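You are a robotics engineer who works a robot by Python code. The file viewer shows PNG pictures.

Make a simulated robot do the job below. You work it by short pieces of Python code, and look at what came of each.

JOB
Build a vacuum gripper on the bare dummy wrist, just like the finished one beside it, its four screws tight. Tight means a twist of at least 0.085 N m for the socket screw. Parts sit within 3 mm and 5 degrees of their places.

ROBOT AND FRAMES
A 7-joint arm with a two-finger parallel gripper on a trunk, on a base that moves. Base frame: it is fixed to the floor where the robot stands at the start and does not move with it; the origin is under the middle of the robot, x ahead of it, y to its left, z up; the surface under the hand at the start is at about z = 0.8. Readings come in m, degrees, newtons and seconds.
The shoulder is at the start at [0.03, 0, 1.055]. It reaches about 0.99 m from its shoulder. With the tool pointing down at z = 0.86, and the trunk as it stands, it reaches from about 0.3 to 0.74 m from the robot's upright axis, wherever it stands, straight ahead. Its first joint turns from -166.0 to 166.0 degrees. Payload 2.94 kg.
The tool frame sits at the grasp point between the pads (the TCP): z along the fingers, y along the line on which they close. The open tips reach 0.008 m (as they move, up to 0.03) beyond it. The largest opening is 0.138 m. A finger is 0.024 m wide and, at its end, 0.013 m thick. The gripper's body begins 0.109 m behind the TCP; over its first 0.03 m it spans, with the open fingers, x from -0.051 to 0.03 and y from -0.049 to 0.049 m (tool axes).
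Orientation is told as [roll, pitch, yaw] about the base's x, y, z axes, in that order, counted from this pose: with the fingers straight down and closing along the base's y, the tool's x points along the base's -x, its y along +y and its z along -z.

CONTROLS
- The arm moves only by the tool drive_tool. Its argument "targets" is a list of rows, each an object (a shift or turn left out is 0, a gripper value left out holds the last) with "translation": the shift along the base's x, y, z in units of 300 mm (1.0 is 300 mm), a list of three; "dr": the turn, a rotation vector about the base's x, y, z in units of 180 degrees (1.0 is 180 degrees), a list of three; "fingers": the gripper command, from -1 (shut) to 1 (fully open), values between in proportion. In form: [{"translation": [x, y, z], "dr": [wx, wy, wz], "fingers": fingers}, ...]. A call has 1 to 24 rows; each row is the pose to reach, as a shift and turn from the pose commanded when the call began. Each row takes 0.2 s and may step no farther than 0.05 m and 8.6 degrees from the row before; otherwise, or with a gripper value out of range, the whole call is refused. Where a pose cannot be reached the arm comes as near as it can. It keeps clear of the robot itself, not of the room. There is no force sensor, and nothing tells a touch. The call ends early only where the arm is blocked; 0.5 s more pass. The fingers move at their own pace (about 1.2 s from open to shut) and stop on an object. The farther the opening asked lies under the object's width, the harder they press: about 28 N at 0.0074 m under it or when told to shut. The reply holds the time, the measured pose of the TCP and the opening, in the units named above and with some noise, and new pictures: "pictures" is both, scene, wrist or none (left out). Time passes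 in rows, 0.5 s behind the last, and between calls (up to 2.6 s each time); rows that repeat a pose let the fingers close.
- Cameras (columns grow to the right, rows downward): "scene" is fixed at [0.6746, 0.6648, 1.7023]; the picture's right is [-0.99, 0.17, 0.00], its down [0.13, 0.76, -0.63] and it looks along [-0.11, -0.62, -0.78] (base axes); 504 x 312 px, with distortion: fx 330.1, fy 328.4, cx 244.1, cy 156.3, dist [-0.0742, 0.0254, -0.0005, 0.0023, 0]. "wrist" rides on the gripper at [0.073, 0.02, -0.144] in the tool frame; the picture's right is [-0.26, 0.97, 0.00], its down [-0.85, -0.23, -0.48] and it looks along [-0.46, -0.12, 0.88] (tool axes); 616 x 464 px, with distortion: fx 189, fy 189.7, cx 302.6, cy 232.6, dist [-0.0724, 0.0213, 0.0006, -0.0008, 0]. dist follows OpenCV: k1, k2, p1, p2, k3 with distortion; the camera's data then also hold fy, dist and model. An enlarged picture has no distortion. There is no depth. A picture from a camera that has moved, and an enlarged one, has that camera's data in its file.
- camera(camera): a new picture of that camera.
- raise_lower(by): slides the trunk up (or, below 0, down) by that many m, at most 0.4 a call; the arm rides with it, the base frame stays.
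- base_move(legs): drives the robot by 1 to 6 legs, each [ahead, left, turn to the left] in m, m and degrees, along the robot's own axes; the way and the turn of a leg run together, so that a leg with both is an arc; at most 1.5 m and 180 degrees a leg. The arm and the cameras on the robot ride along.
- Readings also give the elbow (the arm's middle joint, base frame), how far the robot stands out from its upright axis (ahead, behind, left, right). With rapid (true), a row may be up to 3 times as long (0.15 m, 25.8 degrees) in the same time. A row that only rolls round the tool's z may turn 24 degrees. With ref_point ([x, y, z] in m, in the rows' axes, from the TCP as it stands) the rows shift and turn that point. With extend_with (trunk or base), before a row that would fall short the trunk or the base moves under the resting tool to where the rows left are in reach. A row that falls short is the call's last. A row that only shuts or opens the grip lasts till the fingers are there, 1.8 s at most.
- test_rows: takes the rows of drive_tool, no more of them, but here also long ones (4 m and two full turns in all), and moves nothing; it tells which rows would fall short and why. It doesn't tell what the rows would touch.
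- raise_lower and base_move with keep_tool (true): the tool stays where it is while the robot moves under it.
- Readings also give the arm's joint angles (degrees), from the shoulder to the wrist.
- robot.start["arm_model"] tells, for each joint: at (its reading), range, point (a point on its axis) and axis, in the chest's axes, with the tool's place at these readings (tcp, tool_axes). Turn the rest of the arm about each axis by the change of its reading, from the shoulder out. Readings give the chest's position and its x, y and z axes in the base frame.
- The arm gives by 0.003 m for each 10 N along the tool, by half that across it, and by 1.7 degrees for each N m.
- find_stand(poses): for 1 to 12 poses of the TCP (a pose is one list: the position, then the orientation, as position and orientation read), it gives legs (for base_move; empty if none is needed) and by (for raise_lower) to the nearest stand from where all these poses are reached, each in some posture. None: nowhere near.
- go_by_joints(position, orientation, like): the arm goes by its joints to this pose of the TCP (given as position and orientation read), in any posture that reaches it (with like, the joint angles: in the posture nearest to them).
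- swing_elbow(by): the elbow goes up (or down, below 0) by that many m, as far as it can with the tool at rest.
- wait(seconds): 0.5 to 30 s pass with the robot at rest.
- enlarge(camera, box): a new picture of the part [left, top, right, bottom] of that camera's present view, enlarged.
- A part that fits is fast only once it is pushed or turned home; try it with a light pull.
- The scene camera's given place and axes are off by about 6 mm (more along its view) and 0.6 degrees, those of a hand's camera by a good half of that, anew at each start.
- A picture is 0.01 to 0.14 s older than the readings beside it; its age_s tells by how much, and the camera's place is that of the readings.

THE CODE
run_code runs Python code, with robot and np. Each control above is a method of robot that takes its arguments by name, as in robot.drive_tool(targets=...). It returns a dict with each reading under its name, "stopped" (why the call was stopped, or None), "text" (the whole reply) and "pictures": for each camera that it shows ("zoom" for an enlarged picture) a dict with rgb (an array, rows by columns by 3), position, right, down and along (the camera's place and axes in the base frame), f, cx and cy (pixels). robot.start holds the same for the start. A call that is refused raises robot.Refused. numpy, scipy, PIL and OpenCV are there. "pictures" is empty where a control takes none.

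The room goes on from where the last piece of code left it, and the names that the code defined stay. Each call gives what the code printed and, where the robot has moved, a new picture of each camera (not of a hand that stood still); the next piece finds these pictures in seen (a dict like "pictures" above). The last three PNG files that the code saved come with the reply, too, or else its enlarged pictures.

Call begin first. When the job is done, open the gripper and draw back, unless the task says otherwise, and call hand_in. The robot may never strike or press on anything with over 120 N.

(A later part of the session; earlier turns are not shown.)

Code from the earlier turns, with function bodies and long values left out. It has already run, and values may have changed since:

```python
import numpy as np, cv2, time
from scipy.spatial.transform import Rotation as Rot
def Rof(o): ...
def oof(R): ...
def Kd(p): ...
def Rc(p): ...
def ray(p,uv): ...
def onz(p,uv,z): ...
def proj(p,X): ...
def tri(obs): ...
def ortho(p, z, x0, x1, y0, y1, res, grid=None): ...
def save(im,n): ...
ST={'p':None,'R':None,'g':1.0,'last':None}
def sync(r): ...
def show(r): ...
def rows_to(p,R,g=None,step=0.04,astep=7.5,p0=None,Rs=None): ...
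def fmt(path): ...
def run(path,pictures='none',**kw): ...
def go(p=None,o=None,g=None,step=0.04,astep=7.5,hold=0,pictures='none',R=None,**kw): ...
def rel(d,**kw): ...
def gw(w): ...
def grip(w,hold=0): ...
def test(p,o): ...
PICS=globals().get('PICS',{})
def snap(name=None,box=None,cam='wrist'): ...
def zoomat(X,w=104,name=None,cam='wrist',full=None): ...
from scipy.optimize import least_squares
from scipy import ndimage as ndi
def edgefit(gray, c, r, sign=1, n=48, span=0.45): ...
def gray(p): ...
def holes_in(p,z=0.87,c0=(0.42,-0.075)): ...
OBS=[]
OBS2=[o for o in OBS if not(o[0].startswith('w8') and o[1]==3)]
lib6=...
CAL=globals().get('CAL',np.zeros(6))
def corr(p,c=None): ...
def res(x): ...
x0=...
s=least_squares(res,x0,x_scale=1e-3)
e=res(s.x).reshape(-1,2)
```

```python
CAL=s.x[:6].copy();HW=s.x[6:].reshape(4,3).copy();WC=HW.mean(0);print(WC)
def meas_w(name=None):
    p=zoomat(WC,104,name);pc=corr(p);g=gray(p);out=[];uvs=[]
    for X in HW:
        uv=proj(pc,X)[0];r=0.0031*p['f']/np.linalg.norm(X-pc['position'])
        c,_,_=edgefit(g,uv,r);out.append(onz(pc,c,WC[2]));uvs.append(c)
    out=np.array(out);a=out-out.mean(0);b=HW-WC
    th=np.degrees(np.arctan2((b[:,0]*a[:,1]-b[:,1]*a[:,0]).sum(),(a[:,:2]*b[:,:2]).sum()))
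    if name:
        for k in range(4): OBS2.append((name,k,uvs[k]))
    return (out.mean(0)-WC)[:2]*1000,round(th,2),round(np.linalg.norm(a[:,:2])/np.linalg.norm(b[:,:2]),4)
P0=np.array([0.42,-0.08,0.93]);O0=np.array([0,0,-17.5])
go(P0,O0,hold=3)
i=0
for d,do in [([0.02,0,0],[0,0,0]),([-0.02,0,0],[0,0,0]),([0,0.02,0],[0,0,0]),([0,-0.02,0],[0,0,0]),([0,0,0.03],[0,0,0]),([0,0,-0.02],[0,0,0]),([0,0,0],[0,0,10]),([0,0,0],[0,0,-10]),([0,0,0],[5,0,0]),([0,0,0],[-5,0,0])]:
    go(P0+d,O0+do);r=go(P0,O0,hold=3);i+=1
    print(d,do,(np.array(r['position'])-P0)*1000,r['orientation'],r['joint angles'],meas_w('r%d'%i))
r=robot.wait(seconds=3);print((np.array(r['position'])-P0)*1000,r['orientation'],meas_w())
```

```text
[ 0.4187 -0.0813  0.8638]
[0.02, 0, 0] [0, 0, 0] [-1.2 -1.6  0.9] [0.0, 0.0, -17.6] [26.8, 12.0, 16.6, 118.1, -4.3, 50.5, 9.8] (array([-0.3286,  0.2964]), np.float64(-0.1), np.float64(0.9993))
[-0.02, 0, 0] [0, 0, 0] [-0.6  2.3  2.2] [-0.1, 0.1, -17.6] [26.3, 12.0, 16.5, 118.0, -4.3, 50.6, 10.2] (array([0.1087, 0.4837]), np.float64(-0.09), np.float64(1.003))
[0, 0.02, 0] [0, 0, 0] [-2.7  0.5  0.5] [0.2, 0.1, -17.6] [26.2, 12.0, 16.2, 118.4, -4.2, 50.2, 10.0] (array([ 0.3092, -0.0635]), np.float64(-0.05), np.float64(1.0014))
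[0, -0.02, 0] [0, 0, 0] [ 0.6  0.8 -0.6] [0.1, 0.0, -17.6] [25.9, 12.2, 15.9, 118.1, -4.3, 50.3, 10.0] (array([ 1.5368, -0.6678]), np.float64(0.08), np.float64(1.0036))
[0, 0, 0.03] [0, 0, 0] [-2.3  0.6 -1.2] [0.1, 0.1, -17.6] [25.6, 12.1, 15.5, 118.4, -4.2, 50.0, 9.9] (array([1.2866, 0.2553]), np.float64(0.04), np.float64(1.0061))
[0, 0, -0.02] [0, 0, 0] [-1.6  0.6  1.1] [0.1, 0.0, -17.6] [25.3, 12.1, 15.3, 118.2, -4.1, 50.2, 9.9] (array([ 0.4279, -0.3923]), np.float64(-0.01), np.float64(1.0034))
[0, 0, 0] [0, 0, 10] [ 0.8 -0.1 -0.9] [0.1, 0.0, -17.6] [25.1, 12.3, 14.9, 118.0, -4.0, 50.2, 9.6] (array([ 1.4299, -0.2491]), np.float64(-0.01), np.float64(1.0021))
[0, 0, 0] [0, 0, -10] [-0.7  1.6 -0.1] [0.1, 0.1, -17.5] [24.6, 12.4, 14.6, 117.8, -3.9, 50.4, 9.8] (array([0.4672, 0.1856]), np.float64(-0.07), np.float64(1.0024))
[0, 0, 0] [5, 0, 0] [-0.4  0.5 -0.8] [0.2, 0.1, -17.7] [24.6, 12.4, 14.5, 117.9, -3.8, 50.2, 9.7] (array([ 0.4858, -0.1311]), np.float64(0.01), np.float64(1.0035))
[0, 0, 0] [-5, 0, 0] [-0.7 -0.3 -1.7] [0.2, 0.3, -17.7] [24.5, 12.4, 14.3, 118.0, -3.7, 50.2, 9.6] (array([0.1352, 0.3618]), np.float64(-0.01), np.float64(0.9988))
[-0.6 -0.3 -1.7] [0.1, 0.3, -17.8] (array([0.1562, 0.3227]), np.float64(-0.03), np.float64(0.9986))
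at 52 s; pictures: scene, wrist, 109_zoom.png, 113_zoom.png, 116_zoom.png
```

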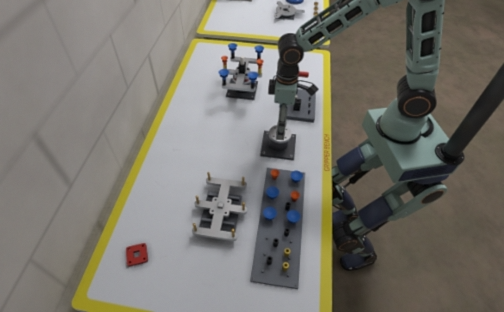

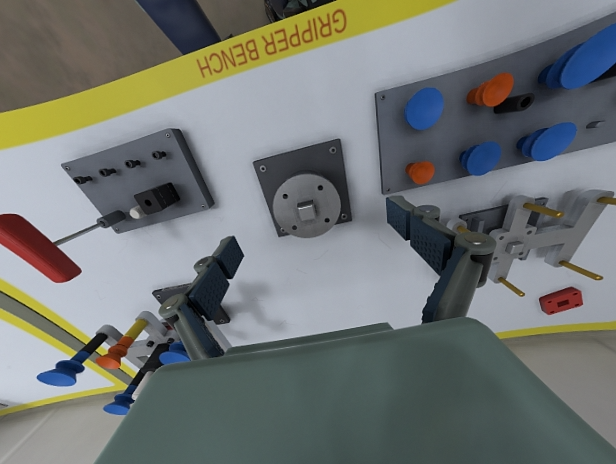

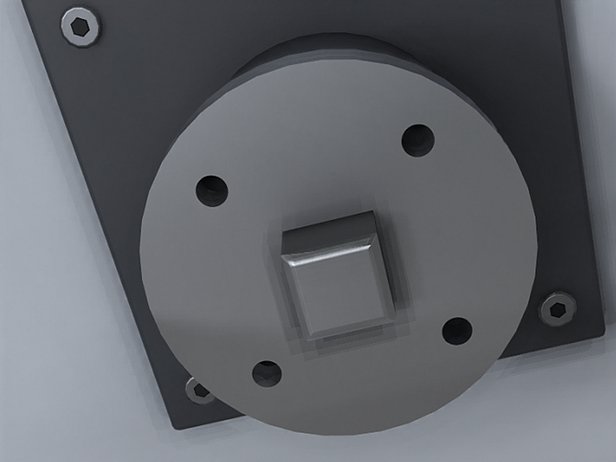

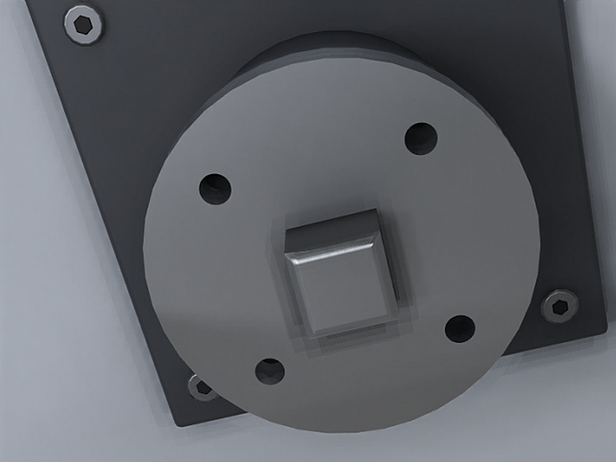

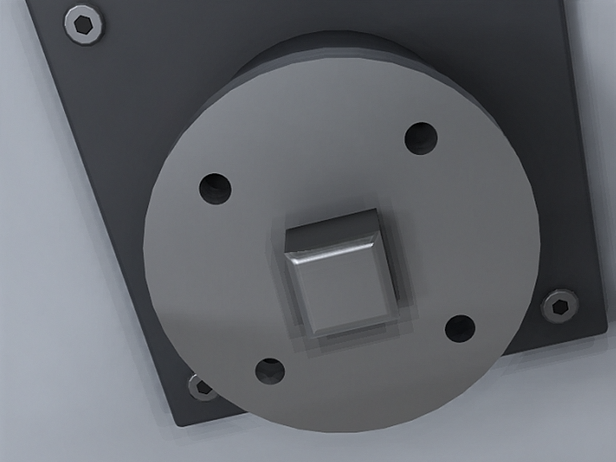

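```python
def truepose(name=None):
    d,th,sc=meas_w(name);return d
for ax in (0,1,2):
    print('axis',ax)
    for k in [1,1,1,1,1,1,-1,-1,-1,-1,-1,-1]:
        d=np.zeros(3);d[ax]=0.0007*k
        r=rel(d);m=(np.array(r['position'])-P0)*1000;t=truepose()
        print(np.round((ST['p']-P0)*1000,1),np.round(m,1),'true xy',np.round(m[:2]-t,2),r['orientation'])
```

```text
axis 0
[0.7 0.  0. ] [ 0.8  0.2 -1. ] true xy [-0.64 -0.78] [0.1, 0.3, -17.6]
[1.4 0.  0. ] [ 2.8  1.9 -0.9] true xy [2.3  2.97] [0.0, 0.1, -17.8]
[2.1 0.  0. ] [ 2.9  2.4 -0.9] true xy [2.4  3.54] [0.0, 0.1, -17.8]
[2.8 0.  0. ] [ 3.5  0.5 -0.3] true xy [ 3.07 -0.29] [0.0, 0.2, -17.8]
[3.5 0.  0. ] [ 3.1  1.5 -1.2] true xy [1.71 1.27] [0.0, 0.2, -17.8]
[4.2 0.  0. ] [ 5.2 -0.4 -1.6] true xy [ 4.91 -1.47] [0.0, 0.2, -17.8]
[3.5 0.  0. ] [ 2.8  2.  -0.6] true xy [2.63 1.97] [0.2, 0.2, -17.8]
[2.8 0.  0. ] [ 1.8 -0.1 -0.4] true xy [ 0.94 -0.94] [0.2, 0.2, -17.8]
[2.1 0.  0. ] [2.9 0.7 0.2] true xy [ 3.79 -0.47] [0.2, 0.2, -17.8]
[1.4 0.  0. ] [ 2.7  0.7 -0.7] true xy [1.62 0.74] [0.2, 0.2, -17.8]
[0.7 0.  0. ] [ 1.2  1.5 -0.8] true xy [0.68 1.26] [0.2, 0.2, -17.8]
[0. 0. 0.] [0.2 1.  0.6] true xy [-1.02  0.06] [0.3, 0.2, -17.8]
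axis 1
[0.  0.7 0. ] [-0.1  1.3 -0.4] true xy [-1.16  1.07] [0.1, 0.2, -17.8]
[0.  1.4 0. ] [ 1.6  1.8 -0.8] true xy [1.3  2.01] [0.1, 0.2, -17.8]
[0.  2.1 0. ] [ 1.6  1.8 -0.8] true xy [1.36 2.03] [0.1, 0.2, -17.7]
[0.  2.8 0. ] [ 1.   3.1 -0.6] true xy [0.71 2.54] [0.2, 0.2, -17.8]
[0.  3.5 0. ] [-0.3  4.   0.1] true xy [-1.69  2.73] [0.2, 0.2, -17.8]
[0.  4.2 0. ] [-0.3  4.   0.1] true xy [-1.6   2.79] [0.1, 0.2, -17.7]
[0.  3.5 0. ] [-1.2  3.2  0.9] true xy [-2.23  3.8 ] [0.1, 0.2, -17.7]
[0.  2.8 0. ] [ 2.1  1.6 -0.1] true xy [1.62 1.03] [0.1, 0.2, -17.7]
[0.  2.1 0. ] [ 2.   1.6 -0.1] true xy [1.44 0.97] [0.1, 0.3, -17.8]
[0.  1.4 0. ] [ 0.4  3.  -1.2] true xy [-0.52  2.09] [0.1, 0.3, -17.8]
[0.  0.7 0. ] [-0.7  2.2 -0.4] true xy [-0.91  2.41] [0.1, 0.2, -17.7]
[0. 0. 0.] [-0.7  2.2 -0.4] true xy [-0.96  2.35] [0.1, 0.2, -17.7]
axis 2
[0.  0.  0.7] [-0.2  1.9  0.6] true xy [-0.31  2.05] [0.1, 0.2, -17.8]
[0.  0.  1.4] [0.6 1.1 0.6] true xy [-0.78 -0.15] [0.3, 0.2, -17.9]
[0.  0.  2.1] [-0.4 -0.1  2.7] true xy [-1.6  -1.05] [0.1, 0.3, -17.7]
[0.  0.  2.8] [-0.4 -0.2  2.6] true xy [-1.71 -1.12] [0.1, 0.3, -17.7]
[0.  0.  3.5] [-0.3 -0.2  2.5] true xy [-1.59 -1.16] [0.1, 0.3, -17.7]
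[0.  0.  4.2] [-0.7  1.9  3.5] true xy [-0.87  2.96] [0.1, 0.3, -17.7]
[0.  0.  3.5] [-0.6  1.9  3.5] true xy [-0.82  2.93] [0.1, 0.3, -17.7]
[0.  0.  2.8] [-0.8  1.8  2.1] true xy [-1.2   1.09] [0.1, 0.3, -17.7]
[0.  0.  2.1] [-0.9  1.8  2.1] true xy [-1.27  1.11] [0.1, 0.3, -17.7]
[0.  0.  1.4] [-0.4  0.6 -0.3] true xy [-0.71 -0.7 ] [0.0, 0.2, -17.8]
[0.  0.  0.7] [ 0.1  0.2 -0.6] true xy [0.33 0.91] [0.0, 0.2, -17.8]
[0. 0. 0.] [ 0.7  1.5 -0.4] true xy [0.25 0.72] [0.0, 0.2, -17.8]
at 68 s; pictures: scene, wrist, 219_zoom.png, 222_zoom.png, 225_zoom.png
```

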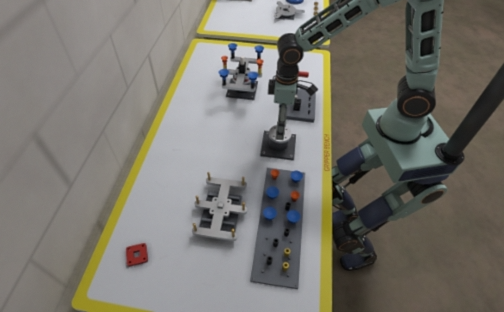

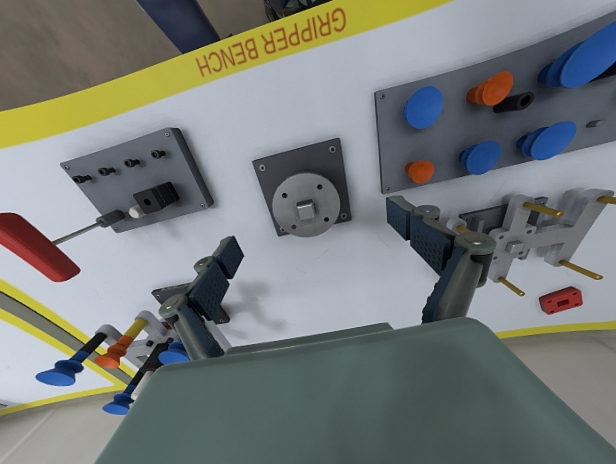

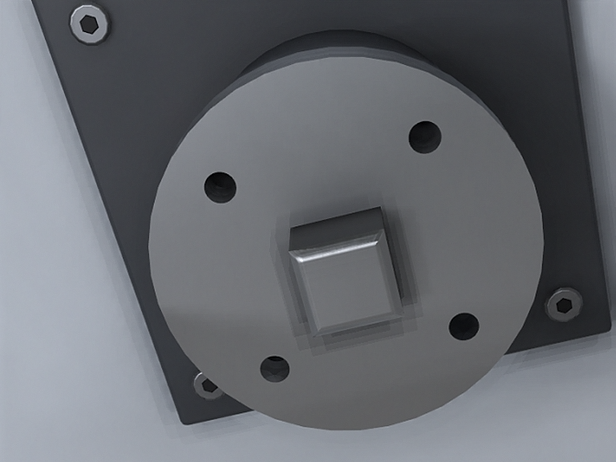

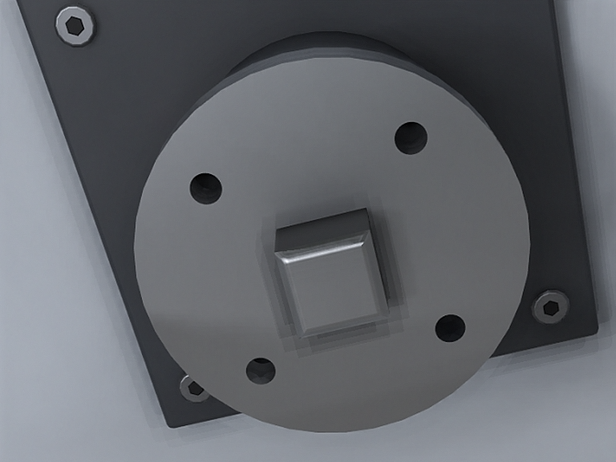

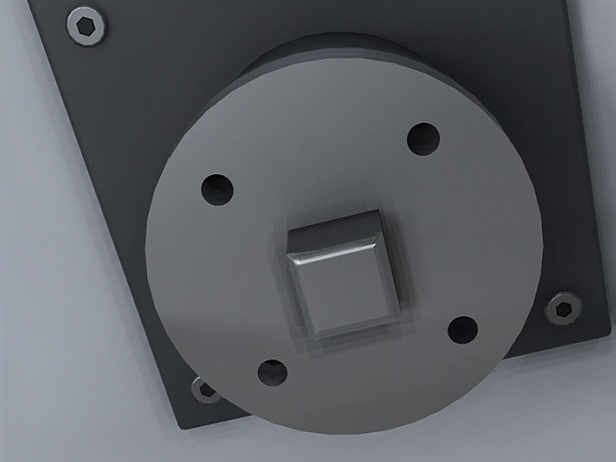

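```python
def rep(r):
    m=(np.array(r['position'])-P0)*1000;t=truepose()
    print(np.round((ST['p']-P0)*1000,1),np.round(m,1),'true xy',np.round(m[:2]-t,2),r['orientation'],r['joint angles'],r['clock'],r['chest position'],r['elbow'])
for i in range(5): rep(rel([0,0,0]))
for i in range(4): rep(rel([0,0,0],hold=10))
print('tiny')
for i in range(10): rep(rel([0.0002,0,0]))
print('5mm steps')
for k in [1,1,1,-1,-1,-1]: rep(rel([0,0,0.005*k],step=0.001,hold=2))
```

```text
[0. 0. 0.] [ 0.6  1.6 -0.4] true xy [0.28 0.63] [0.1, 0.2, -17.7] [27.3, 12.7, 17.5, 117.8, -4.7, 50.4, 10.6] 68.6 [0.0001, 0.0001, 1.0549] [0.1344, -0.0426, 1.3988]
[0. 0. 0.] [ 0.6  1.6 -0.4] true xy [0.26 0.63] [0.1, 0.2, -17.7] [27.3, 12.7, 17.5, 117.8, -4.7, 50.4, 10.6] 68.9 [0.0001, 0.0001, 1.0549] [0.1344, -0.0426, 1.3988]
[0. 0. 0.] [ 0.6  1.6 -0.3] true xy [0.25 0.67] [0.1, 0.2, -17.7] [27.3, 12.7, 17.5, 117.8, -4.7, 50.4, 10.6] 69.2 [0.0001, 0.0001, 1.0549] [0.1344, -0.0426, 1.3988]
[0. 0. 0.] [ 0.6  1.6 -0.3] true xy [0.25 0.63] [0.1, 0.2, -17.8] [27.3, 12.7, 17.5, 117.8, -4.7, 50.4, 10.6] 69.5 [0.0001, 0.0001, 1.0549] [0.1344, -0.0426, 1.3988]
[0. 0. 0.] [ 0.6  1.6 -0.4] true xy [0.25 0.64] [0.1, 0.2, -17.7] [27.3, 12.7, 17.5, 117.8, -4.7, 50.4, 10.6] 69.8 [0.0001, 0.0001, 1.0549] [0.1344, -0.0426, 1.3988]
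[0. 0. 0.] [ 0.6  1.6 -0.4] true xy [0.24 0.64] [0.1, 0.2, -17.7] [27.3, 12.7, 17.5, 117.8, -4.7, 50.4, 10.6] 72.1 [0.0001, 0.0001, 1.0549] [0.1344, -0.0426, 1.3988]
[0. 0. 0.] [ 0.6  1.6 -0.4] true xy [0.26 0.66] [0.1, 0.2, -17.7] [27.3, 12.7, 17.5, 117.8, -4.7, 50.4, 10.6] 74.4 [0.0001, 0.0001, 1.0549] [0.1344, -0.0426, 1.3988]
[0. 0. 0.] [ 0.6  1.6 -0.4] true xy [0.26 0.66] [0.1, 0.2, -17.7] [27.3, 12.7, 17.5, 117.8, -4.7, 50.4, 10.6] 76.7 [0.0001, 0.0001, 1.0549] [0.1344, -0.0426, 1.3988]
[0. 0. 0.] [ 0.6  1.6 -0.4] true xy [0.25 0.64] [0.1, 0.2, -17.7] [27.3, 12.7, 17.5, 117.8, -4.7, 50.4, 10.6] 79.0 [0.0001, 0.0001, 1.0549] [0.1344, -0.0426, 1.3988]
tiny
[0.2 0.  0. ] [ 0.6  1.6 -0.4] true xy [0.25 0.66] [0.1, 0.2, -17.7] [27.3, 12.7, 17.5, 117.8, -4.7, 50.4, 10.6] 79.3 [0.0001, 0.0001, 1.0549] [0.1344, -0.0426, 1.3988]
[0.4 0.  0. ] [ 0.6  1.6 -0.4] true xy [0.26 0.65] [0.1, 0.2, -17.7] [27.3, 12.7, 17.5, 117.8, -4.7, 50.4, 10.6] 79.6 [0.0001, 0.0001, 1.0549] [0.1344, -0.0426, 1.3988]
[0.6 0.  0. ] [ 0.6  1.6 -0.4] true xy [0.25 0.64] [0.1, 0.2, -17.7] [27.3, 12.7, 17.5, 117.8, -4.7, 50.4, 10.6] 79.9 [0.0001, 0.0001, 1.0549] [0.1344, -0.0426, 1.3988]
[0.8 0.  0. ] [ 0.6  1.6 -0.4] true xy [0.25 0.65] [0.1, 0.2, -17.7] [27.3, 12.7, 17.5, 117.8, -4.7, 50.4, 10.6] 80.2 [0.0001, 0.0001, 1.0549] [0.1344, -0.0426, 1.3988]
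[1. 0. 0.] [ 0.6  1.6 -0.4] true xy [0.26 0.66] [0.1, 0.2, -17.7] [27.3, 12.7, 17.5, 117.8, -4.7, 50.4, 10.6] 80.5 [0.0001, 0.0001, 1.0549] [0.1344, -0.0426, 1.3988]
[1.2 0.  0. ] [ 0.6  1.6 -0.4] true xy [0.25 0.64] [0.1, 0.2, -17.7] [27.3, 12.7, 17.5, 117.8, -4.7, 50.4, 10.6] 80.8 [0.0001, 0.0001, 1.0549] [0.1344, -0.0426, 1.3988]
[1.4 0.  0. ] [ 0.6  1.6 -0.4] true xy [0.25 0.65] [0.1, 0.2, -17.7] [27.3, 12.7, 17.5, 117.8, -4.7, 50.4, 10.6] 81.1 [0.0001, 0.0001, 1.0549] [0.1344, -0.0426, 1.3988]
[1.6 0.  0. ] [ 2.  -0.5 -1.5] true xy [ 0.82 -1.06] [0.1, 0.2, -17.9] [27.3, 12.8, 17.5, 117.5, -4.8, 50.4, 10.6] 81.5 [0.0002, 0.0001, 1.0549] [0.133, -0.0444, 1.3991]
[1.8 0.  0. ] [ 0.6 -1.1 -0.5] true xy [ 0.27 -1.28] [0.1, 0.2, -17.6] [27.4, 12.8, 17.4, 117.5, -4.7, 50.4, 10.4] 82.0 [0.0001, 0.0001, 1.0549] [0.133, -0.0444, 1.3991]
[2. 0. 0.] [ 0.7 -1.2 -0.5] true xy [ 0.3  -1.44] [0.1, 0.1, -17.9] [27.4, 12.8, 17.4, 117.5, -4.7, 50.4, 10.4] 82.3 [0.0001, 0.0001, 1.0549] [0.133, -0.0444, 1.3991]
5mm steps
[2. 0. 5.] [1.4 0.1 3.3] true xy [ 1.56 -0.19] [0.1, 0.2, -17.6] [27.3, 12.3, 17.5, 117.3, -4.5, 51.2, 10.4] 83.8 [0.0001, 0.0001, 1.0548] [0.1321, -0.0393, 1.4021]
[ 2.  0. 10.] [2.8 1.3 8.7] true xy [1.7  1.76] [0.1, 0.2, -17.6] [27.4, 11.8, 17.5, 116.9, -4.3, 52.0, 10.2] 85.3 [0.0001, 0.0001, 1.0549] [0.1312, -0.0388, 1.3979]
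[ 2.  0. 15.] [ 3.  2. 14.] true xy [1.62 2.39] [0.1, 0.2, -17.6] [27.4, 11.4, 17.5, 116.5, -4.1, 52.9, 10.0] 86.8 [0.0001, 0.0001, 1.0549] [0.1262, -0.0386, 1.402]
[ 2.  0. 10.] [ 1.5  0.5 10. ] true xy [1.1  0.17] [0.1, 0.2, -17.6] [27.2, 11.9, 17.5, 116.8, -4.3, 52.1, 10.3] 88.3 [0.0001, 0.0001, 1.0549] [0.1259, -0.0393, 1.4006]
[2. 0. 5.] [2.6 0.9 4.2] true xy [1.97 0.37] [0.1, 0.2, -17.8] [27.1, 12.5, 17.3, 116.9, -4.5, 51.4, 10.5] 89.8 [0.0001, 0.0001, 1.0549] [0.1316, -0.0426, 1.3971]
[2. 0. 0.] [1.  1.3 0.7] true xy [0.85 0.55] [0.1, 0.2, -17.7] [27.0, 12.6, 17.3, 117.6, -4.6, 50.6, 10.5] 91.3 [0.0001, 0.0001, 1.0549] [0.1336, -0.0398, 1.3986]
at 91 s; pictures: scene, wrist, 295_zoom.png, 298_zoom.png, 301_zoom.png
```

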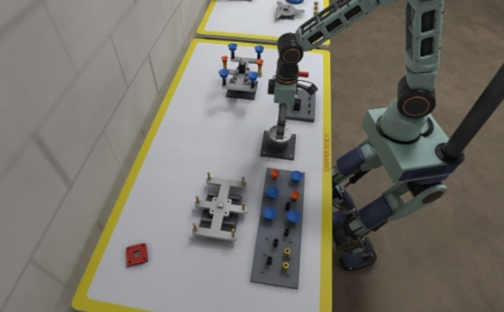

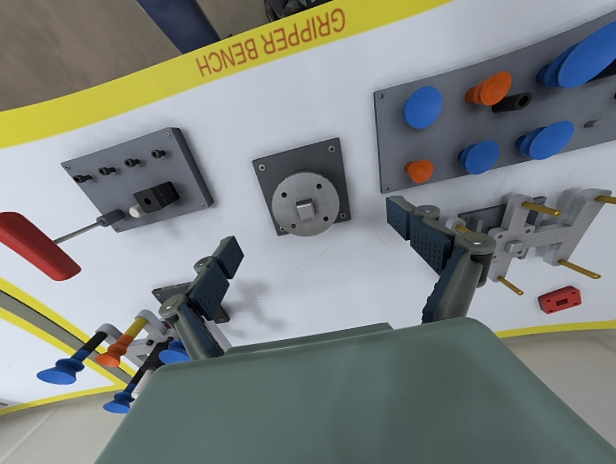

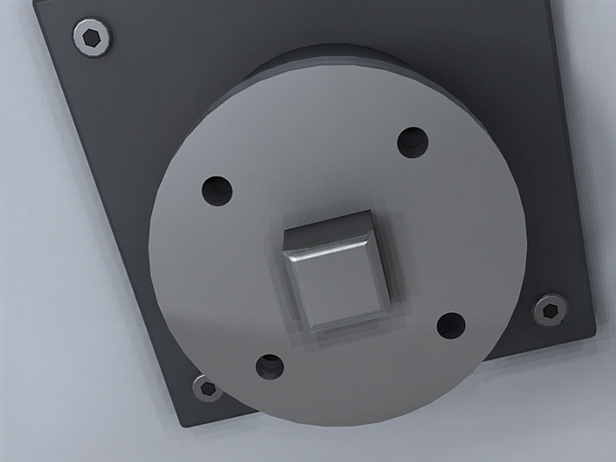

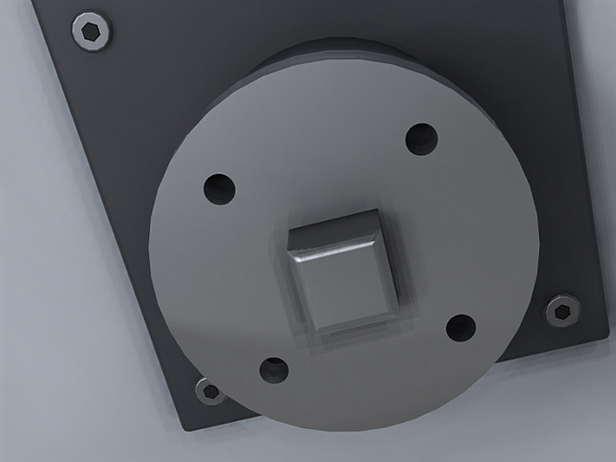

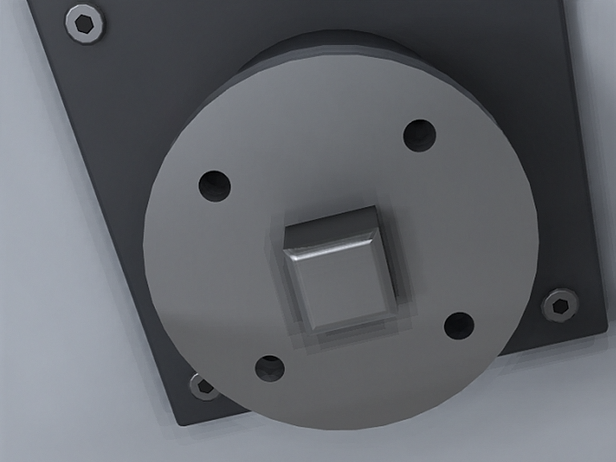

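```python
def toolof(p):
    # nominal tool pose that belongs to a picture
    return np.array(p['tcp']),Rof(p['ori'])
def true_tcp():
    p=zoomat(WC,104);pc=corr(p);g=gray(p);uvs=[]
    for X in HW:
        uv=proj(pc,X)[0];r=0.0031*p['f']/np.linalg.norm(X-pc['position'])
        uvs.append(edgefit(g,uv,r)[0])
    uvs=np.array(uvs)
    def f(x):
        R=Rot.from_rotvec([0,0,x[3]]).as_matrix()
        return (proj(pc,(HW-WC)@R.T+WC+x[:3])-uvs).ravel()
    s=least_squares(f,np.zeros(4),x_scale=1e-3)
    return p['tcp']-s.x[:3]
P0=np.array([0.418,-0.081,0.89]);go(P0,O0,hold=2)
def rep(r):
    m=(np.array(r['position'])-P0)*1000;t=(true_tcp()-P0)*1000;c=(ST['p']-P0)*1000
    print(np.round(c,1),'read',np.round(m,1),'true',np.round(t,2),'err',np.round(t-c,1),r['orientation'],r['joint angles'],r['clock']);return t
t0=time.time()
for i in range(24): rep(rel([0,0.0003,0]))
print()
for i in range(12): rep(rel([0,-0.0003,0]))
print(time.time()-t0)
```

```text
[0.  0.3 0. ] read [ 0.5  2.5 -0.7] true [ 0.63  1.69 -2.  ] err [ 0.6  1.4 -2. ] [0.1, 0.2, -17.7] [26.1, 16.4, 16.4, 120.7, -6.4, 43.9, 12.1] 92.8
[0.  0.6 0. ] read [ 0.5  2.5 -0.6] true [ 0.72  1.69 -1.93] err [ 0.7  1.1 -1.9] [0.1, 0.2, -17.7] [26.1, 16.4, 16.4, 120.7, -6.4, 43.9, 12.1] 93.1
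[0.  0.9 0. ] read [ 0.5  2.6 -0.7] true [ 0.7   1.7  -2.06] err [ 0.7  0.8 -2.1] [0.1, 0.2, -17.7] [26.1, 16.4, 16.4, 120.7, -6.4, 43.8, 12.1] 93.4
[0.  1.2 0. ] read [0.  2.4 1. ] true [-0.93  1.88 -0.25] err [-0.9  0.7 -0.3] [0.1, 0.2, -17.7] [26.1, 16.3, 16.4, 120.6, -6.3, 44.0, 12.0] 93.8
[0.  1.5 0. ] read [0.1 2.4 1. ] true [-0.89  1.88 -0.14] err [-0.9  0.4 -0.1] [0.1, 0.2, -17.7] [26.1, 16.3, 16.4, 120.6, -6.3, 44.0, 12.0] 94.1
[0.  1.8 0. ] read [0.1 2.4 1. ] true [-0.88  1.88 -0.17] err [-0.9  0.1 -0.2] [0.1, 0.2, -17.7] [26.1, 16.3, 16.4, 120.6, -6.3, 44.0, 12.0] 94.4
[0.  2.1 0. ] read [0.1 2.4 0.9] true [-0.89  1.88 -0.29] err [-0.9 -0.2 -0.3] [0.1, 0.2, -17.7] [26.1, 16.3, 16.4, 120.6, -6.3, 44.0, 12.0] 94.7
[0.  2.4 0. ] read [0.4 2.2 0.1] true [-0.02  0.91 -1.5 ] err [-0.  -1.5 -1.5] [0.1, 0.2, -17.7] [26.1, 16.2, 16.4, 120.6, -6.3, 44.1, 12.0] 95.2
[0.  2.7 0. ] read [0.5 2.8 0.8] true [-1.01  2.58  2.12] err [-1.  -0.1  2.1] [0.1, 0.2, -17.8] [26.0, 16.2, 16.4, 120.8, -6.3, 43.9, 12.1] 95.7
[0. 3. 0.] read [0.5 2.8 0.9] true [-0.77  2.49  1.36] err [-0.8 -0.5  1.4] [0.0, 0.2, -17.6] [26.0, 16.2, 16.4, 120.8, -6.3, 43.9, 12.1] 96.0
[0.  3.3 0. ] read [ 0.1  3.4 -1.6] true [-1.55  2.94  0.49] err [-1.5 -0.4  0.5] [0.1, 0.2, -17.9] [25.9, 16.4, 16.4, 120.7, -6.4, 43.9, 12.2] 96.7
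[0.  3.6 0. ] read [-0.7  3.8  0.2] true [-1.44  4.84  1.27] err [-1.4  1.2  1.3] [0.2, 0.1, -17.7] [26.0, 16.3, 16.4, 120.8, -6.3, 43.9, 12.2] 97.0
[0.  3.9 0. ] read [ 0.1  4.9 -1.7] true [-0.25  4.16 -3.56] err [-0.2  0.3 -3.6] [0.2, 0.1, -17.7] [25.9, 16.4, 16.4, 120.8, -6.4, 43.8, 12.3] 97.7
[0.  4.2 0. ] read [-0.1  4.9 -1.6] true [-1.5   4.73 -0.92] err [-1.5  0.5 -0.9] [0.1, 0.1, -17.7] [25.7, 16.5, 16.4, 120.7, -6.4, 43.9, 12.6] 98.2
[0.  4.5 0. ] read [-0.1  5.  -1.6] true [-1.51  5.11 -0.59] err [-1.5  0.6 -0.6] [0.1, 0.1, -17.7] [25.7, 16.4, 16.4, 120.7, -6.4, 43.9, 12.5] 98.5
[0.  4.8 0. ] read [-0.3  5.9  0.3] true [-3.33  6.65  4.94] err [-3.3  1.9  4.9] [0.0, 0.2, -17.7] [25.7, 16.3, 16.5, 120.9, -6.4, 43.8, 12.5] 99.0
[0.  5.1 0. ] read [-0.3  6.7 -1.7] true [-1.89  7.1   0.21] err [-1.9  2.   0.2] [0.3, 0.2, -17.8] [25.6, 16.3, 16.5, 120.9, -6.4, 43.8, 12.7] 99.5
[0.  5.4 0. ] read [0.2 5.7 0. ] true [-0.47  4.8  -0.84] err [-0.5 -0.6 -0.8] [0.1, 0.2, -17.7] [25.6, 16.2, 16.5, 120.8, -6.3, 43.9, 12.6] 100.0
[0.  5.7 0. ] read [0.2 5.7 0.1] true [-0.38  4.71 -0.82] err [-0.4 -1.  -0.8] [0.1, 0.2, -17.7] [25.6, 16.2, 16.5, 120.8, -6.3, 44.0, 12.6] 100.3
[0. 6. 0.] read [0.2 5.7 0. ] true [-0.46  4.7  -0.85] err [-0.5 -1.3 -0.9] [0.1, 0.3, -17.7] [25.6, 16.2, 16.5, 120.8, -6.3, 44.0, 12.6] 100.6
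[0.  6.3 0. ] read [0.2 5.7 0. ] true [-0.38  4.76 -0.85] err [-0.4 -1.5 -0.9] [0.2, 0.2, -17.7] [25.6, 16.2, 16.5, 120.8, -6.3, 44.0, 12.6] 100.9
[0.  6.6 0. ] read [-0.2  7.2  1.2] true [-0.34  6.93  0.33] err [-0.3  0.3  0.3] [0.1, 0.2, -17.8] [25.5, 16.1, 16.5, 120.8, -6.3, 44.1, 12.7] 101.3
[0.  6.9 0. ] read [-0.1  7.2  1.3] true [-0.18  6.97  0.39] err [-0.2  0.1  0.4] [0.1, 0.2, -17.8] [25.5, 16.1, 16.5, 120.8, -6.3, 44.1, 12.7] 101.6
[0.  7.2 0. ] read [-0.2  8.   1. ] true [-2.54  8.27  4.78] err [-2.5  1.1  4.8] [0.1, 0.2, -17.8] [25.5, 16.2, 16.5, 120.8, -6.3, 44.0, 12.8] 102.2

[0.  6.9 0. ] read [-0.2  8.1  1. ] true [-2.49  8.36  4.66] err [-2.5  1.5  4.7] [0.1, 0.2, -17.8] [25.5, 16.2, 16.5, 120.8, -6.3, 44.0, 12.8] 102.5
[0.  6.6 0. ] read [-0.2  8.1  1. ] true [-2.53  8.27  4.93] err [-2.5  1.7  4.9] [0.1, 0.2, -17.8] [25.5, 16.2, 16.5, 120.8, -6.3, 44.0, 12.8] 102.8
[0.  6.3 0. ] read [-0.2  8.1  1. ] true [-2.33  8.    4.01] err [-2.3  1.7  4. ] [0.1, 0.2, -17.8] [25.5, 16.2, 16.5, 120.8, -6.3, 43.9, 12.8] 103.1
[0. 6. 0.] read [-0.2  8.1  1. ] true [-2.7   8.12  4.88] err [-2.7  2.1  4.9] [0.1, 0.2, -17.8] [25.5, 16.2, 16.5, 120.8, -6.3, 44.0, 12.8] 103.4
[0.  5.7 0. ] read [0.7 6.9 0.2] true [ 0.05  7.32 -0.77] err [ 0.   1.6 -0.8] [0.1, 0.2, -17.7] [25.6, 16.2, 16.5, 120.8, -6.3, 44.0, 12.6] 103.9
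[0.  5.4 0. ] read [0.7 6.9 0.2] true [ 0.06  7.29 -0.75] err [ 0.1  1.9 -0.7] [0.1, 0.2, -17.9] [25.6, 16.2, 16.5, 120.8, -6.3, 44.0, 12.6] 104.2
[0.  5.1 0. ] read [-0.2  6.5  0.6] true [-0.84  6.26 -0.73] err [-0.8  1.2 -0.7] [0.1, 0.2, -17.7] [25.7, 16.2, 16.4, 120.8, -6.3, 44.0, 12.4] 104.7
[0.  4.8 0. ] read [-0.2  6.4  0.6] true [-0.95  6.12 -0.86] err [-0.9  1.3 -0.9] [0.0, 0.2, -17.9] [25.7, 16.2, 16.4, 120.8, -6.3, 44.0, 12.4] 105.0
[0.  4.5 0. ] read [-0.2  6.5  0.6] true [-0.95  6.16 -0.7 ] err [-0.9  1.7 -0.7] [0.0, 0.2, -17.9] [25.7, 16.2, 16.4, 120.8, -6.3, 44.0, 12.4] 105.3
[0.  4.2 0. ] read [-0.9  3.8  0.2] true [-0.83  3.54 -1.07] err [-0.8 -0.7 -1.1] [0.1, 0.2, -17.8] [25.8, 16.2, 16.4, 120.8, -6.3, 43.9, 12.2] 105.8
[0.  3.9 0. ] read [-0.9  3.8  0.2] true [-0.83  3.47 -1.06] err [-0.8 -0.4 -1.1] [0.1, 0.2, -17.8] [25.8, 16.2, 16.4, 120.8, -6.3, 43.9, 12.3] 106.1
[0.  3.6 0. ] read [-1.   3.3 -0.3] true [-0.88  2.87 -1.68] err [-0.9 -0.7 -1.7] [0.1, 0.2, -17.9] [25.8, 16.3, 16.4, 120.8, -6.3, 43.9, 12.2] 106.9
124.6385350227356
at 107 s; pictures: scene, wrist, 405_zoom.png, 408_zoom.png, 411_zoom.png
```

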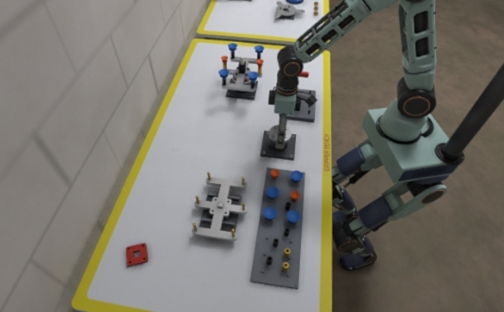

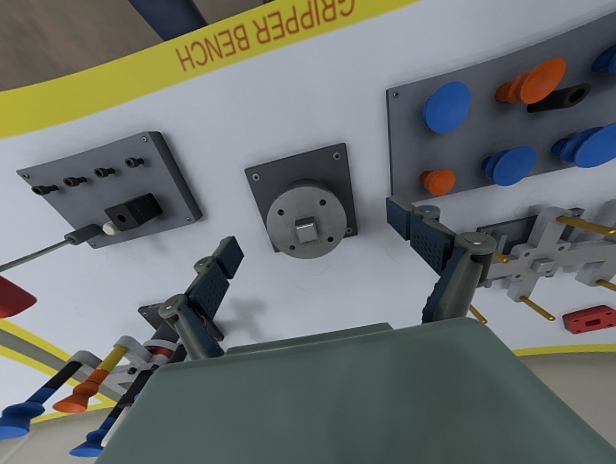

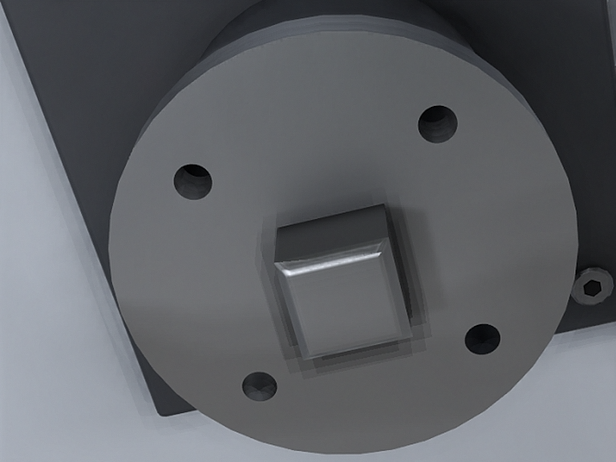

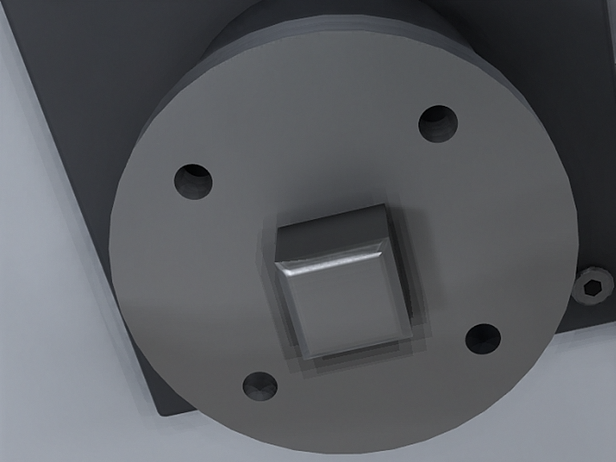

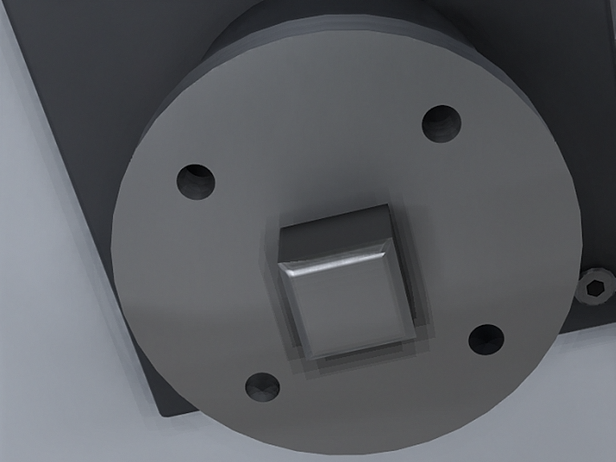

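```python
lib7=r'''
def circfit(pc,C,r,span=0.0012,sign=0,n=90,g=None,arc=None,it=3,fixr=False):
    # fit a level circle (centre C, radius r) to picture edges; returns centre on plane z=C[2], radius, rms, count
    g=ndi.gaussian_filter((gray(pc) if g is None else g).astype(float),0.8);C=np.array(C,float);Hh,Ww=g.shape
    for _ in range(it):
        an=np.linspace(0,2*np.pi,n,endpoint=False) if arc is None else np.radians(np.linspace(arc[0],arc[1],n))
        rs=r+np.linspace(-span,span,61)
        P=np.stack([C[0]+np.outer(np.cos(an),rs),C[1]+np.outer(np.sin(an),rs),np.full((n,61),C[2])],-1)
        uv=proj(pc,P.reshape(-1,3)).reshape(n,61,2)
        ok=(uv[...,0].min(1)>1)&(uv[...,0].max(1)<Ww-2)&(uv[...,1].min(1)>1)&(uv[...,1].max(1)<Hh-2)
        v=ndi.map_coordinates(g,[uv[...,1],uv[...,0]],order=3,mode='nearest');dv=np.gradient(v,axis=1)
        dv=np.abs(dv) if sign==0 else dv*sign
        k=dv.argmax(1);ok&=(k>0)&(k<60);pts=P[np.arange(n),k][ok][:,:2]
        if len(pts)<8: return C,r,9,0
        f=(lambda x:np.linalg.norm(pts-x[:2],axis=1)-r) if fixr else (lambda x:np.linalg.norm(pts-x[:2],axis=1)-x[2])
        s=least_squares(f,[C[0],C[1],r],loss='cauchy',f_scale=0.00008,x_scale=1e-3)
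        C=np.array([s.x[0],s.x[1],C[2]]);r=r if fixr else s.x[2];e=np.abs(s.fun)
        span=max(span*0.6,0.0004)
    return C,r,float(np.median(e)),int((e<0.00015).sum())
'''
open('lib.py','a').write(lib7); exec(lib7)
for n in ['w1c','w2c','w4c','w6c','w8c']:
    print(n,circfit(corr(PICS[n]),WC,0.04,0.003))
FULL=snap()
def true_tcp():
    p=snap(None,[250,175,370,265]);pc=corr(p)
    C,r,e,n=circfit(pc,WC,0.04,0.003)
    k=0.04/r;Ct=pc['position']+(C-pc['position'])*k
    return p['tcp']-(Ct-WC)
def rep(r):
    m=(np.array(r['position'])-P0)*1000;t=(true_tcp()-P0)*1000;c=(ST['p']-P0)*1000
    print(np.round(c,1),'read',np.round(m,1),'true',np.round(t,2),'err',np.round(t-c,1),r['orientation'],r['joint angles'],r['clock'],r['chest position']);return t
def trunk(by):
    r=robot.raise_lower(by=float(by));ST['p']=ST['p']+[0,0,by];ST['last']=r
    if r['stopped']: print('STOPPED',r['text'])
    return r
rep(ST['last'])
for by in [0.002,0.002,0.005,0.005,-0.005,-0.002,-0.002,-0.001,-0.001,-0.003]: rep(trunk(by))
rep(rel([0,0,0]))
```

```text
w1c (array([ 0.42  , -0.0809,  0.8638]), np.float64(0.04024588283023676), 3.5580194706445745e-05, 85)
w2c (array([ 0.4182, -0.0812,  0.8638]), np.float64(0.04030242776674235), 3.561635058451154e-05, 67)
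w4c (array([ 0.4187, -0.0814,  0.8638]), np.float64(0.03987460606507055), 3.754969823425991e-05, 82)
w6c (array([ 0.4188, -0.0812,  0.8638]), np.float64(0.040311108173624245), 3.522977773410402e-05, 90)
w8c (array([ 0.4184, -0.0823,  0.8638]), np.float64(0.04020117073220719), 3.5697193951609446e-05, 90)
[0.  3.6 0. ] read [-1.   3.3 -0.3] true [-0.66  2.69 -2.11] err [-0.7 -0.9 -2.1] [0.1, 0.2, -17.9] [25.8, 16.3, 16.4, 120.8, -6.3, 43.9, 12.2] 106.9 [0.0001, 0.0001, 1.0549]
[0.  3.6 2. ] read [-0.7  4.   1.5] true [-1.74  3.22  0.3 ] err [-1.7 -0.4 -1.7] [0.1, 0.3, -17.7] [25.9, 16.0, 16.4, 120.7, -6.2, 44.2, 12.1] 107.5 [0.0, 0.0001, 1.0549]
[0.  3.6 4. ] read [-0.6  3.7  3.9] true [-1.71  3.54  1.69] err [-1.7 -0.1 -2.3] [0.1, 0.2, -17.8] [26.3, 16.2, 16.9, 120.7, -6.4, 44.1, 12.4] 108.0 [0.0005, 0.0001, 1.0578]
[0.  3.6 9. ] read [0.5 5.  8.8] true [1.42 4.42 6.07] err [ 1.4  0.8 -2.9] [0.0, 0.3, -17.7] [26.6, 16.4, 17.3, 120.8, -6.7, 43.9, 12.6] 108.8 [0.0004, -0.0003, 1.0633]
[ 0.   3.6 14. ] read [-0.5  5.5 13.1] true [-0.48  5.27 11.89] err [-0.5  1.7 -2.1] [0.1, 0.2, -17.7] [26.5, 16.4, 17.2, 120.8, -6.7, 43.9, 12.6] 109.6 [-0.0006, -0.0006, 1.0688]
[0.  3.6 9. ] read [-0.4  4.4  9.6] true [-0.32  4.38  7.55] err [-0.3  0.8 -1.4] [0.1, 0.2, -17.7] [26.6, 16.4, 17.3, 120.8, -6.7, 43.8, 12.6] 110.2 [0.0001, 0.0008, 1.0648]
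[0.  3.6 7. ] read [-0.2  3.5  7.6] true [-0.63  3.3   4.23] err [-0.6 -0.3 -2.8] [0.2, 0.2, -17.7] [26.2, 16.2, 16.8, 120.8, -6.5, 43.9, 12.4] 111.0 [0.0004, -0.0001, 1.0621]
[0.  3.6 5. ] read [-0.5  3.5  4.9] true [-0.58  3.42  1.4 ] err [-0.6 -0.2 -3.6] [0.1, 0.3, -17.9] [26.2, 16.5, 16.8, 120.9, -6.6, 43.6, 12.5] 111.6 [0.0005, -0.0001, 1.0622]
[0.  3.6 4. ] read [-0.1  3.4  3.4] true [-1.63  2.19  0.95] err [-1.6 -1.4 -3. ] [0.2, 0.2, -17.8] [26.4, 16.3, 17.1, 120.8, -6.5, 44.0, 12.5] 112.3 [0.0003, -0.0009, 1.0591]
[0.  3.6 3. ] read [-0.4  4.4  3.8] true [-0.51  3.29  2.11] err [-0.5 -0.3 -0.9] [0.0, 0.3, -17.8] [26.4, 16.4, 17.0, 120.8, -6.6, 43.8, 12.5] 112.8 [0.0005, -0.0009, 1.0592]
[0.  3.6 0. ] read [ 0.6  5.1 -1.3] true [ 1.54  4.95 -2.9 ] err [ 1.5  1.4 -2.9] [0.2, 0.1, -17.6] [26.4, 16.3, 17.1, 120.8, -6.6, 43.9, 12.5] 113.5 [-0.0002, 0.0006, 1.055]
[0.  3.6 0. ] read [ 0.7  5.  -1.5] true [ 1.66  4.75 -3.08] err [ 1.7  1.2 -3.1] [0.1, 0.1, -17.6] [26.4, 16.4, 17.1, 120.8, -6.6, 43.8, 12.6] 113.8 [-0.0001, 0.0006, 1.0551]
at 114 s; pictures: scene, wrist, 432_zoom.png, 434_zoom.png, 436_zoom.png
```

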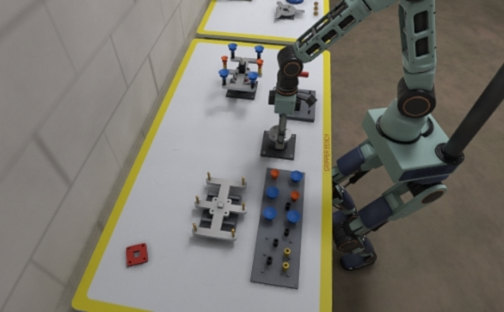

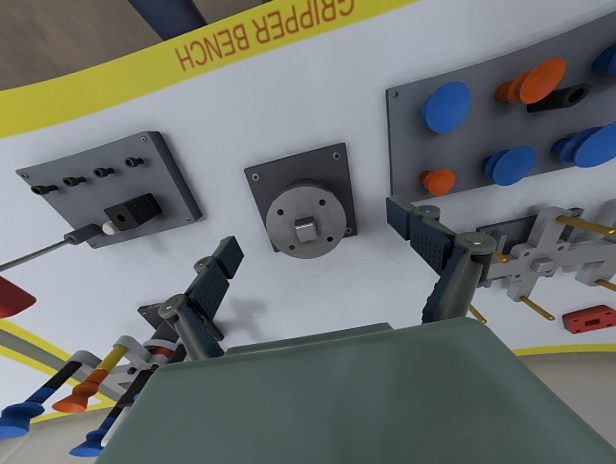

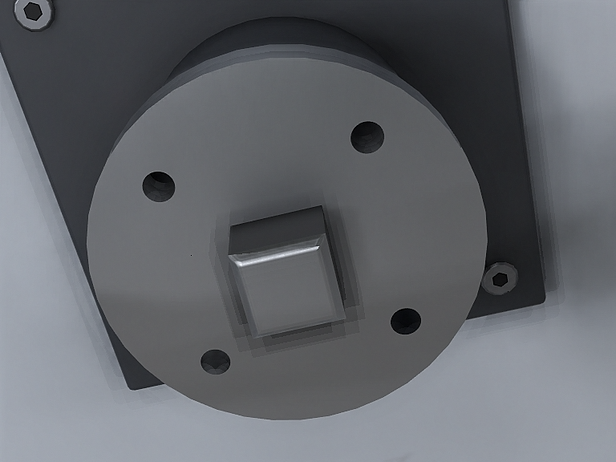

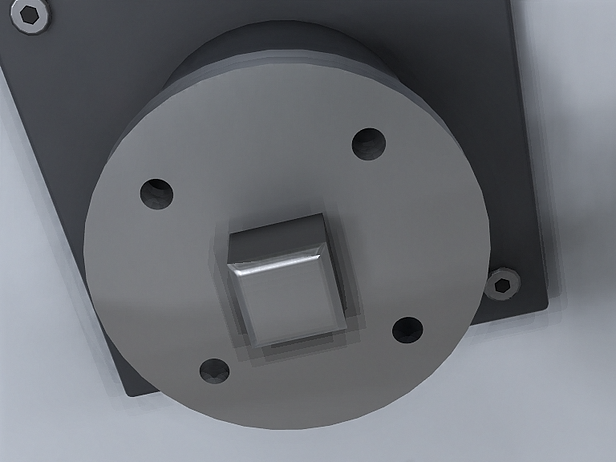

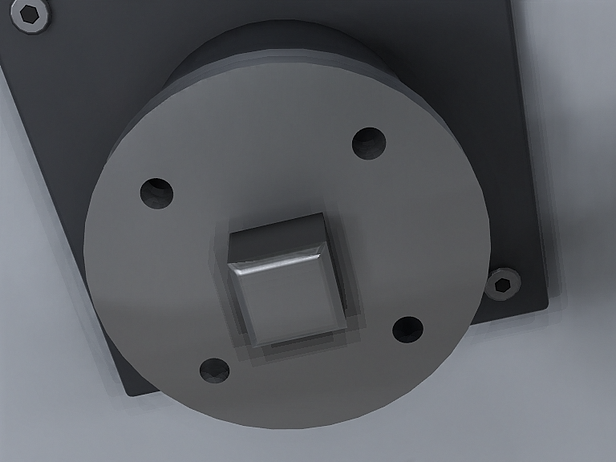

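```python
r=go([0.418,-0.081,1.0],O0)
r=go([0.33,-0.25,0.97],O0,hold=2);show(r)
T=np.array([0.29,-0.27,0.84])
f=snap('t0')
p=zoomat(T,200,'t1',full=f);save(p['rgb'],'a')
p=zoomat([0.255,-0.265,0.84],104,'t1s',full=f);save(p['rgb'],'b')
p=zoomat([0.31,-0.26,0.85],104,'t1e',full=f);save(p['rgb'],'c')
```

```text
pos [ 0.3299 -0.2516  0.9684] ori [0.2, 0.0, -17.7] open 0.1381 q [43.8, 7.6, 4.0, 116.3, -0.5, 56.1, -22.0] stop None
at 117 s; pictures: scene, wrist, a.png, b.png, c.png
```

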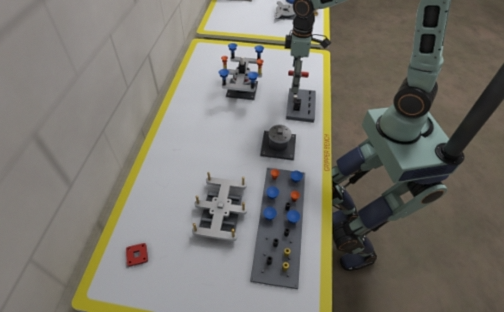

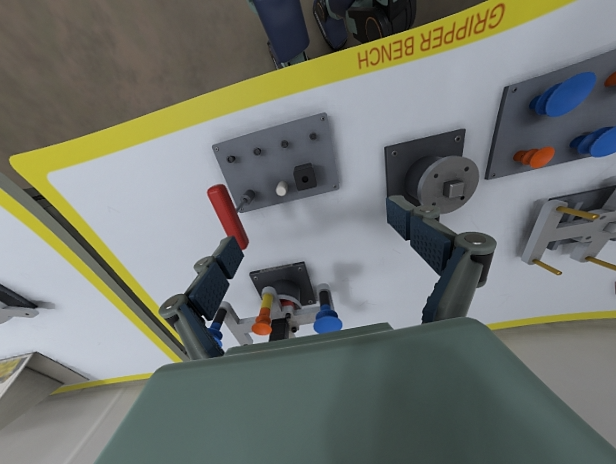

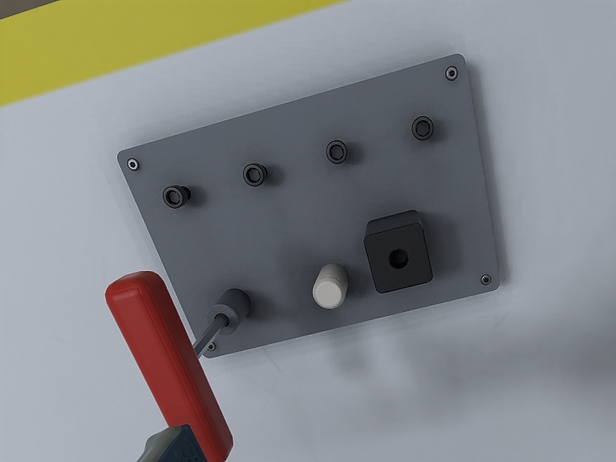

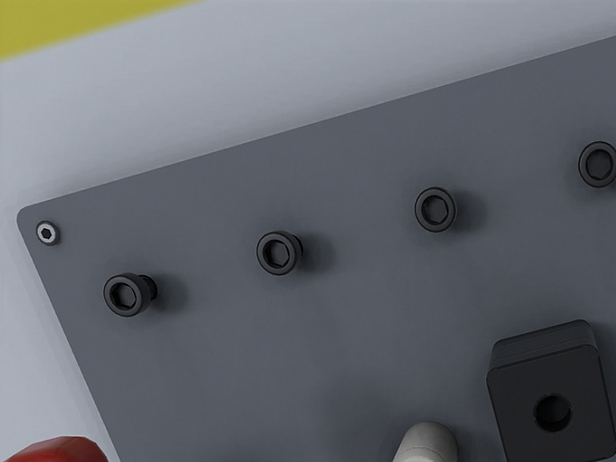

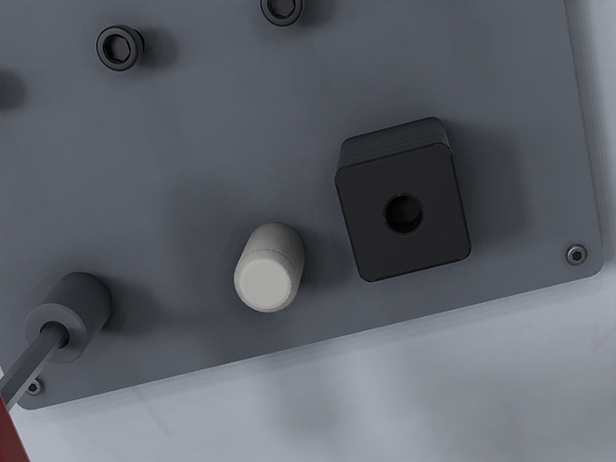

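```python
r=go([0.33,-0.20,0.97],[0,0,-107.5],hold=2);show(r)
r=go([0.32,-0.20,0.93],[0,0,-107.5],hold=2);show(r)
f=snap('t20')
p=zoomat([0.29,-0.29,0.86],170,'t2',full=f);save(p['rgb'],'a')
p=zoomat([0.255,-0.265,0.83],80,'t2s',full=f);save(p['rgb'],'b')
p=zoomat([0.31,-0.27,0.85],80,'t2e',full=f);save(p['rgb'],'c')
```

```text
pos [ 0.3302 -0.1997  0.9694] ori [0.0, 0.3, -107.8] open 0.1381 q [34.0, 3.1, 0.2, 121.5, 0.3, 55.4, 73.8] stop None
pos [ 0.3186 -0.2006  0.9284] ori [0.0, 0.3, -107.6] open 0.1381 q [34.5, 5.8, -0.5, 126.3, 0.5, 47.9, 72.4] stop None
at 120 s; pictures: scene, wrist, a.png, b.png, c.png
```

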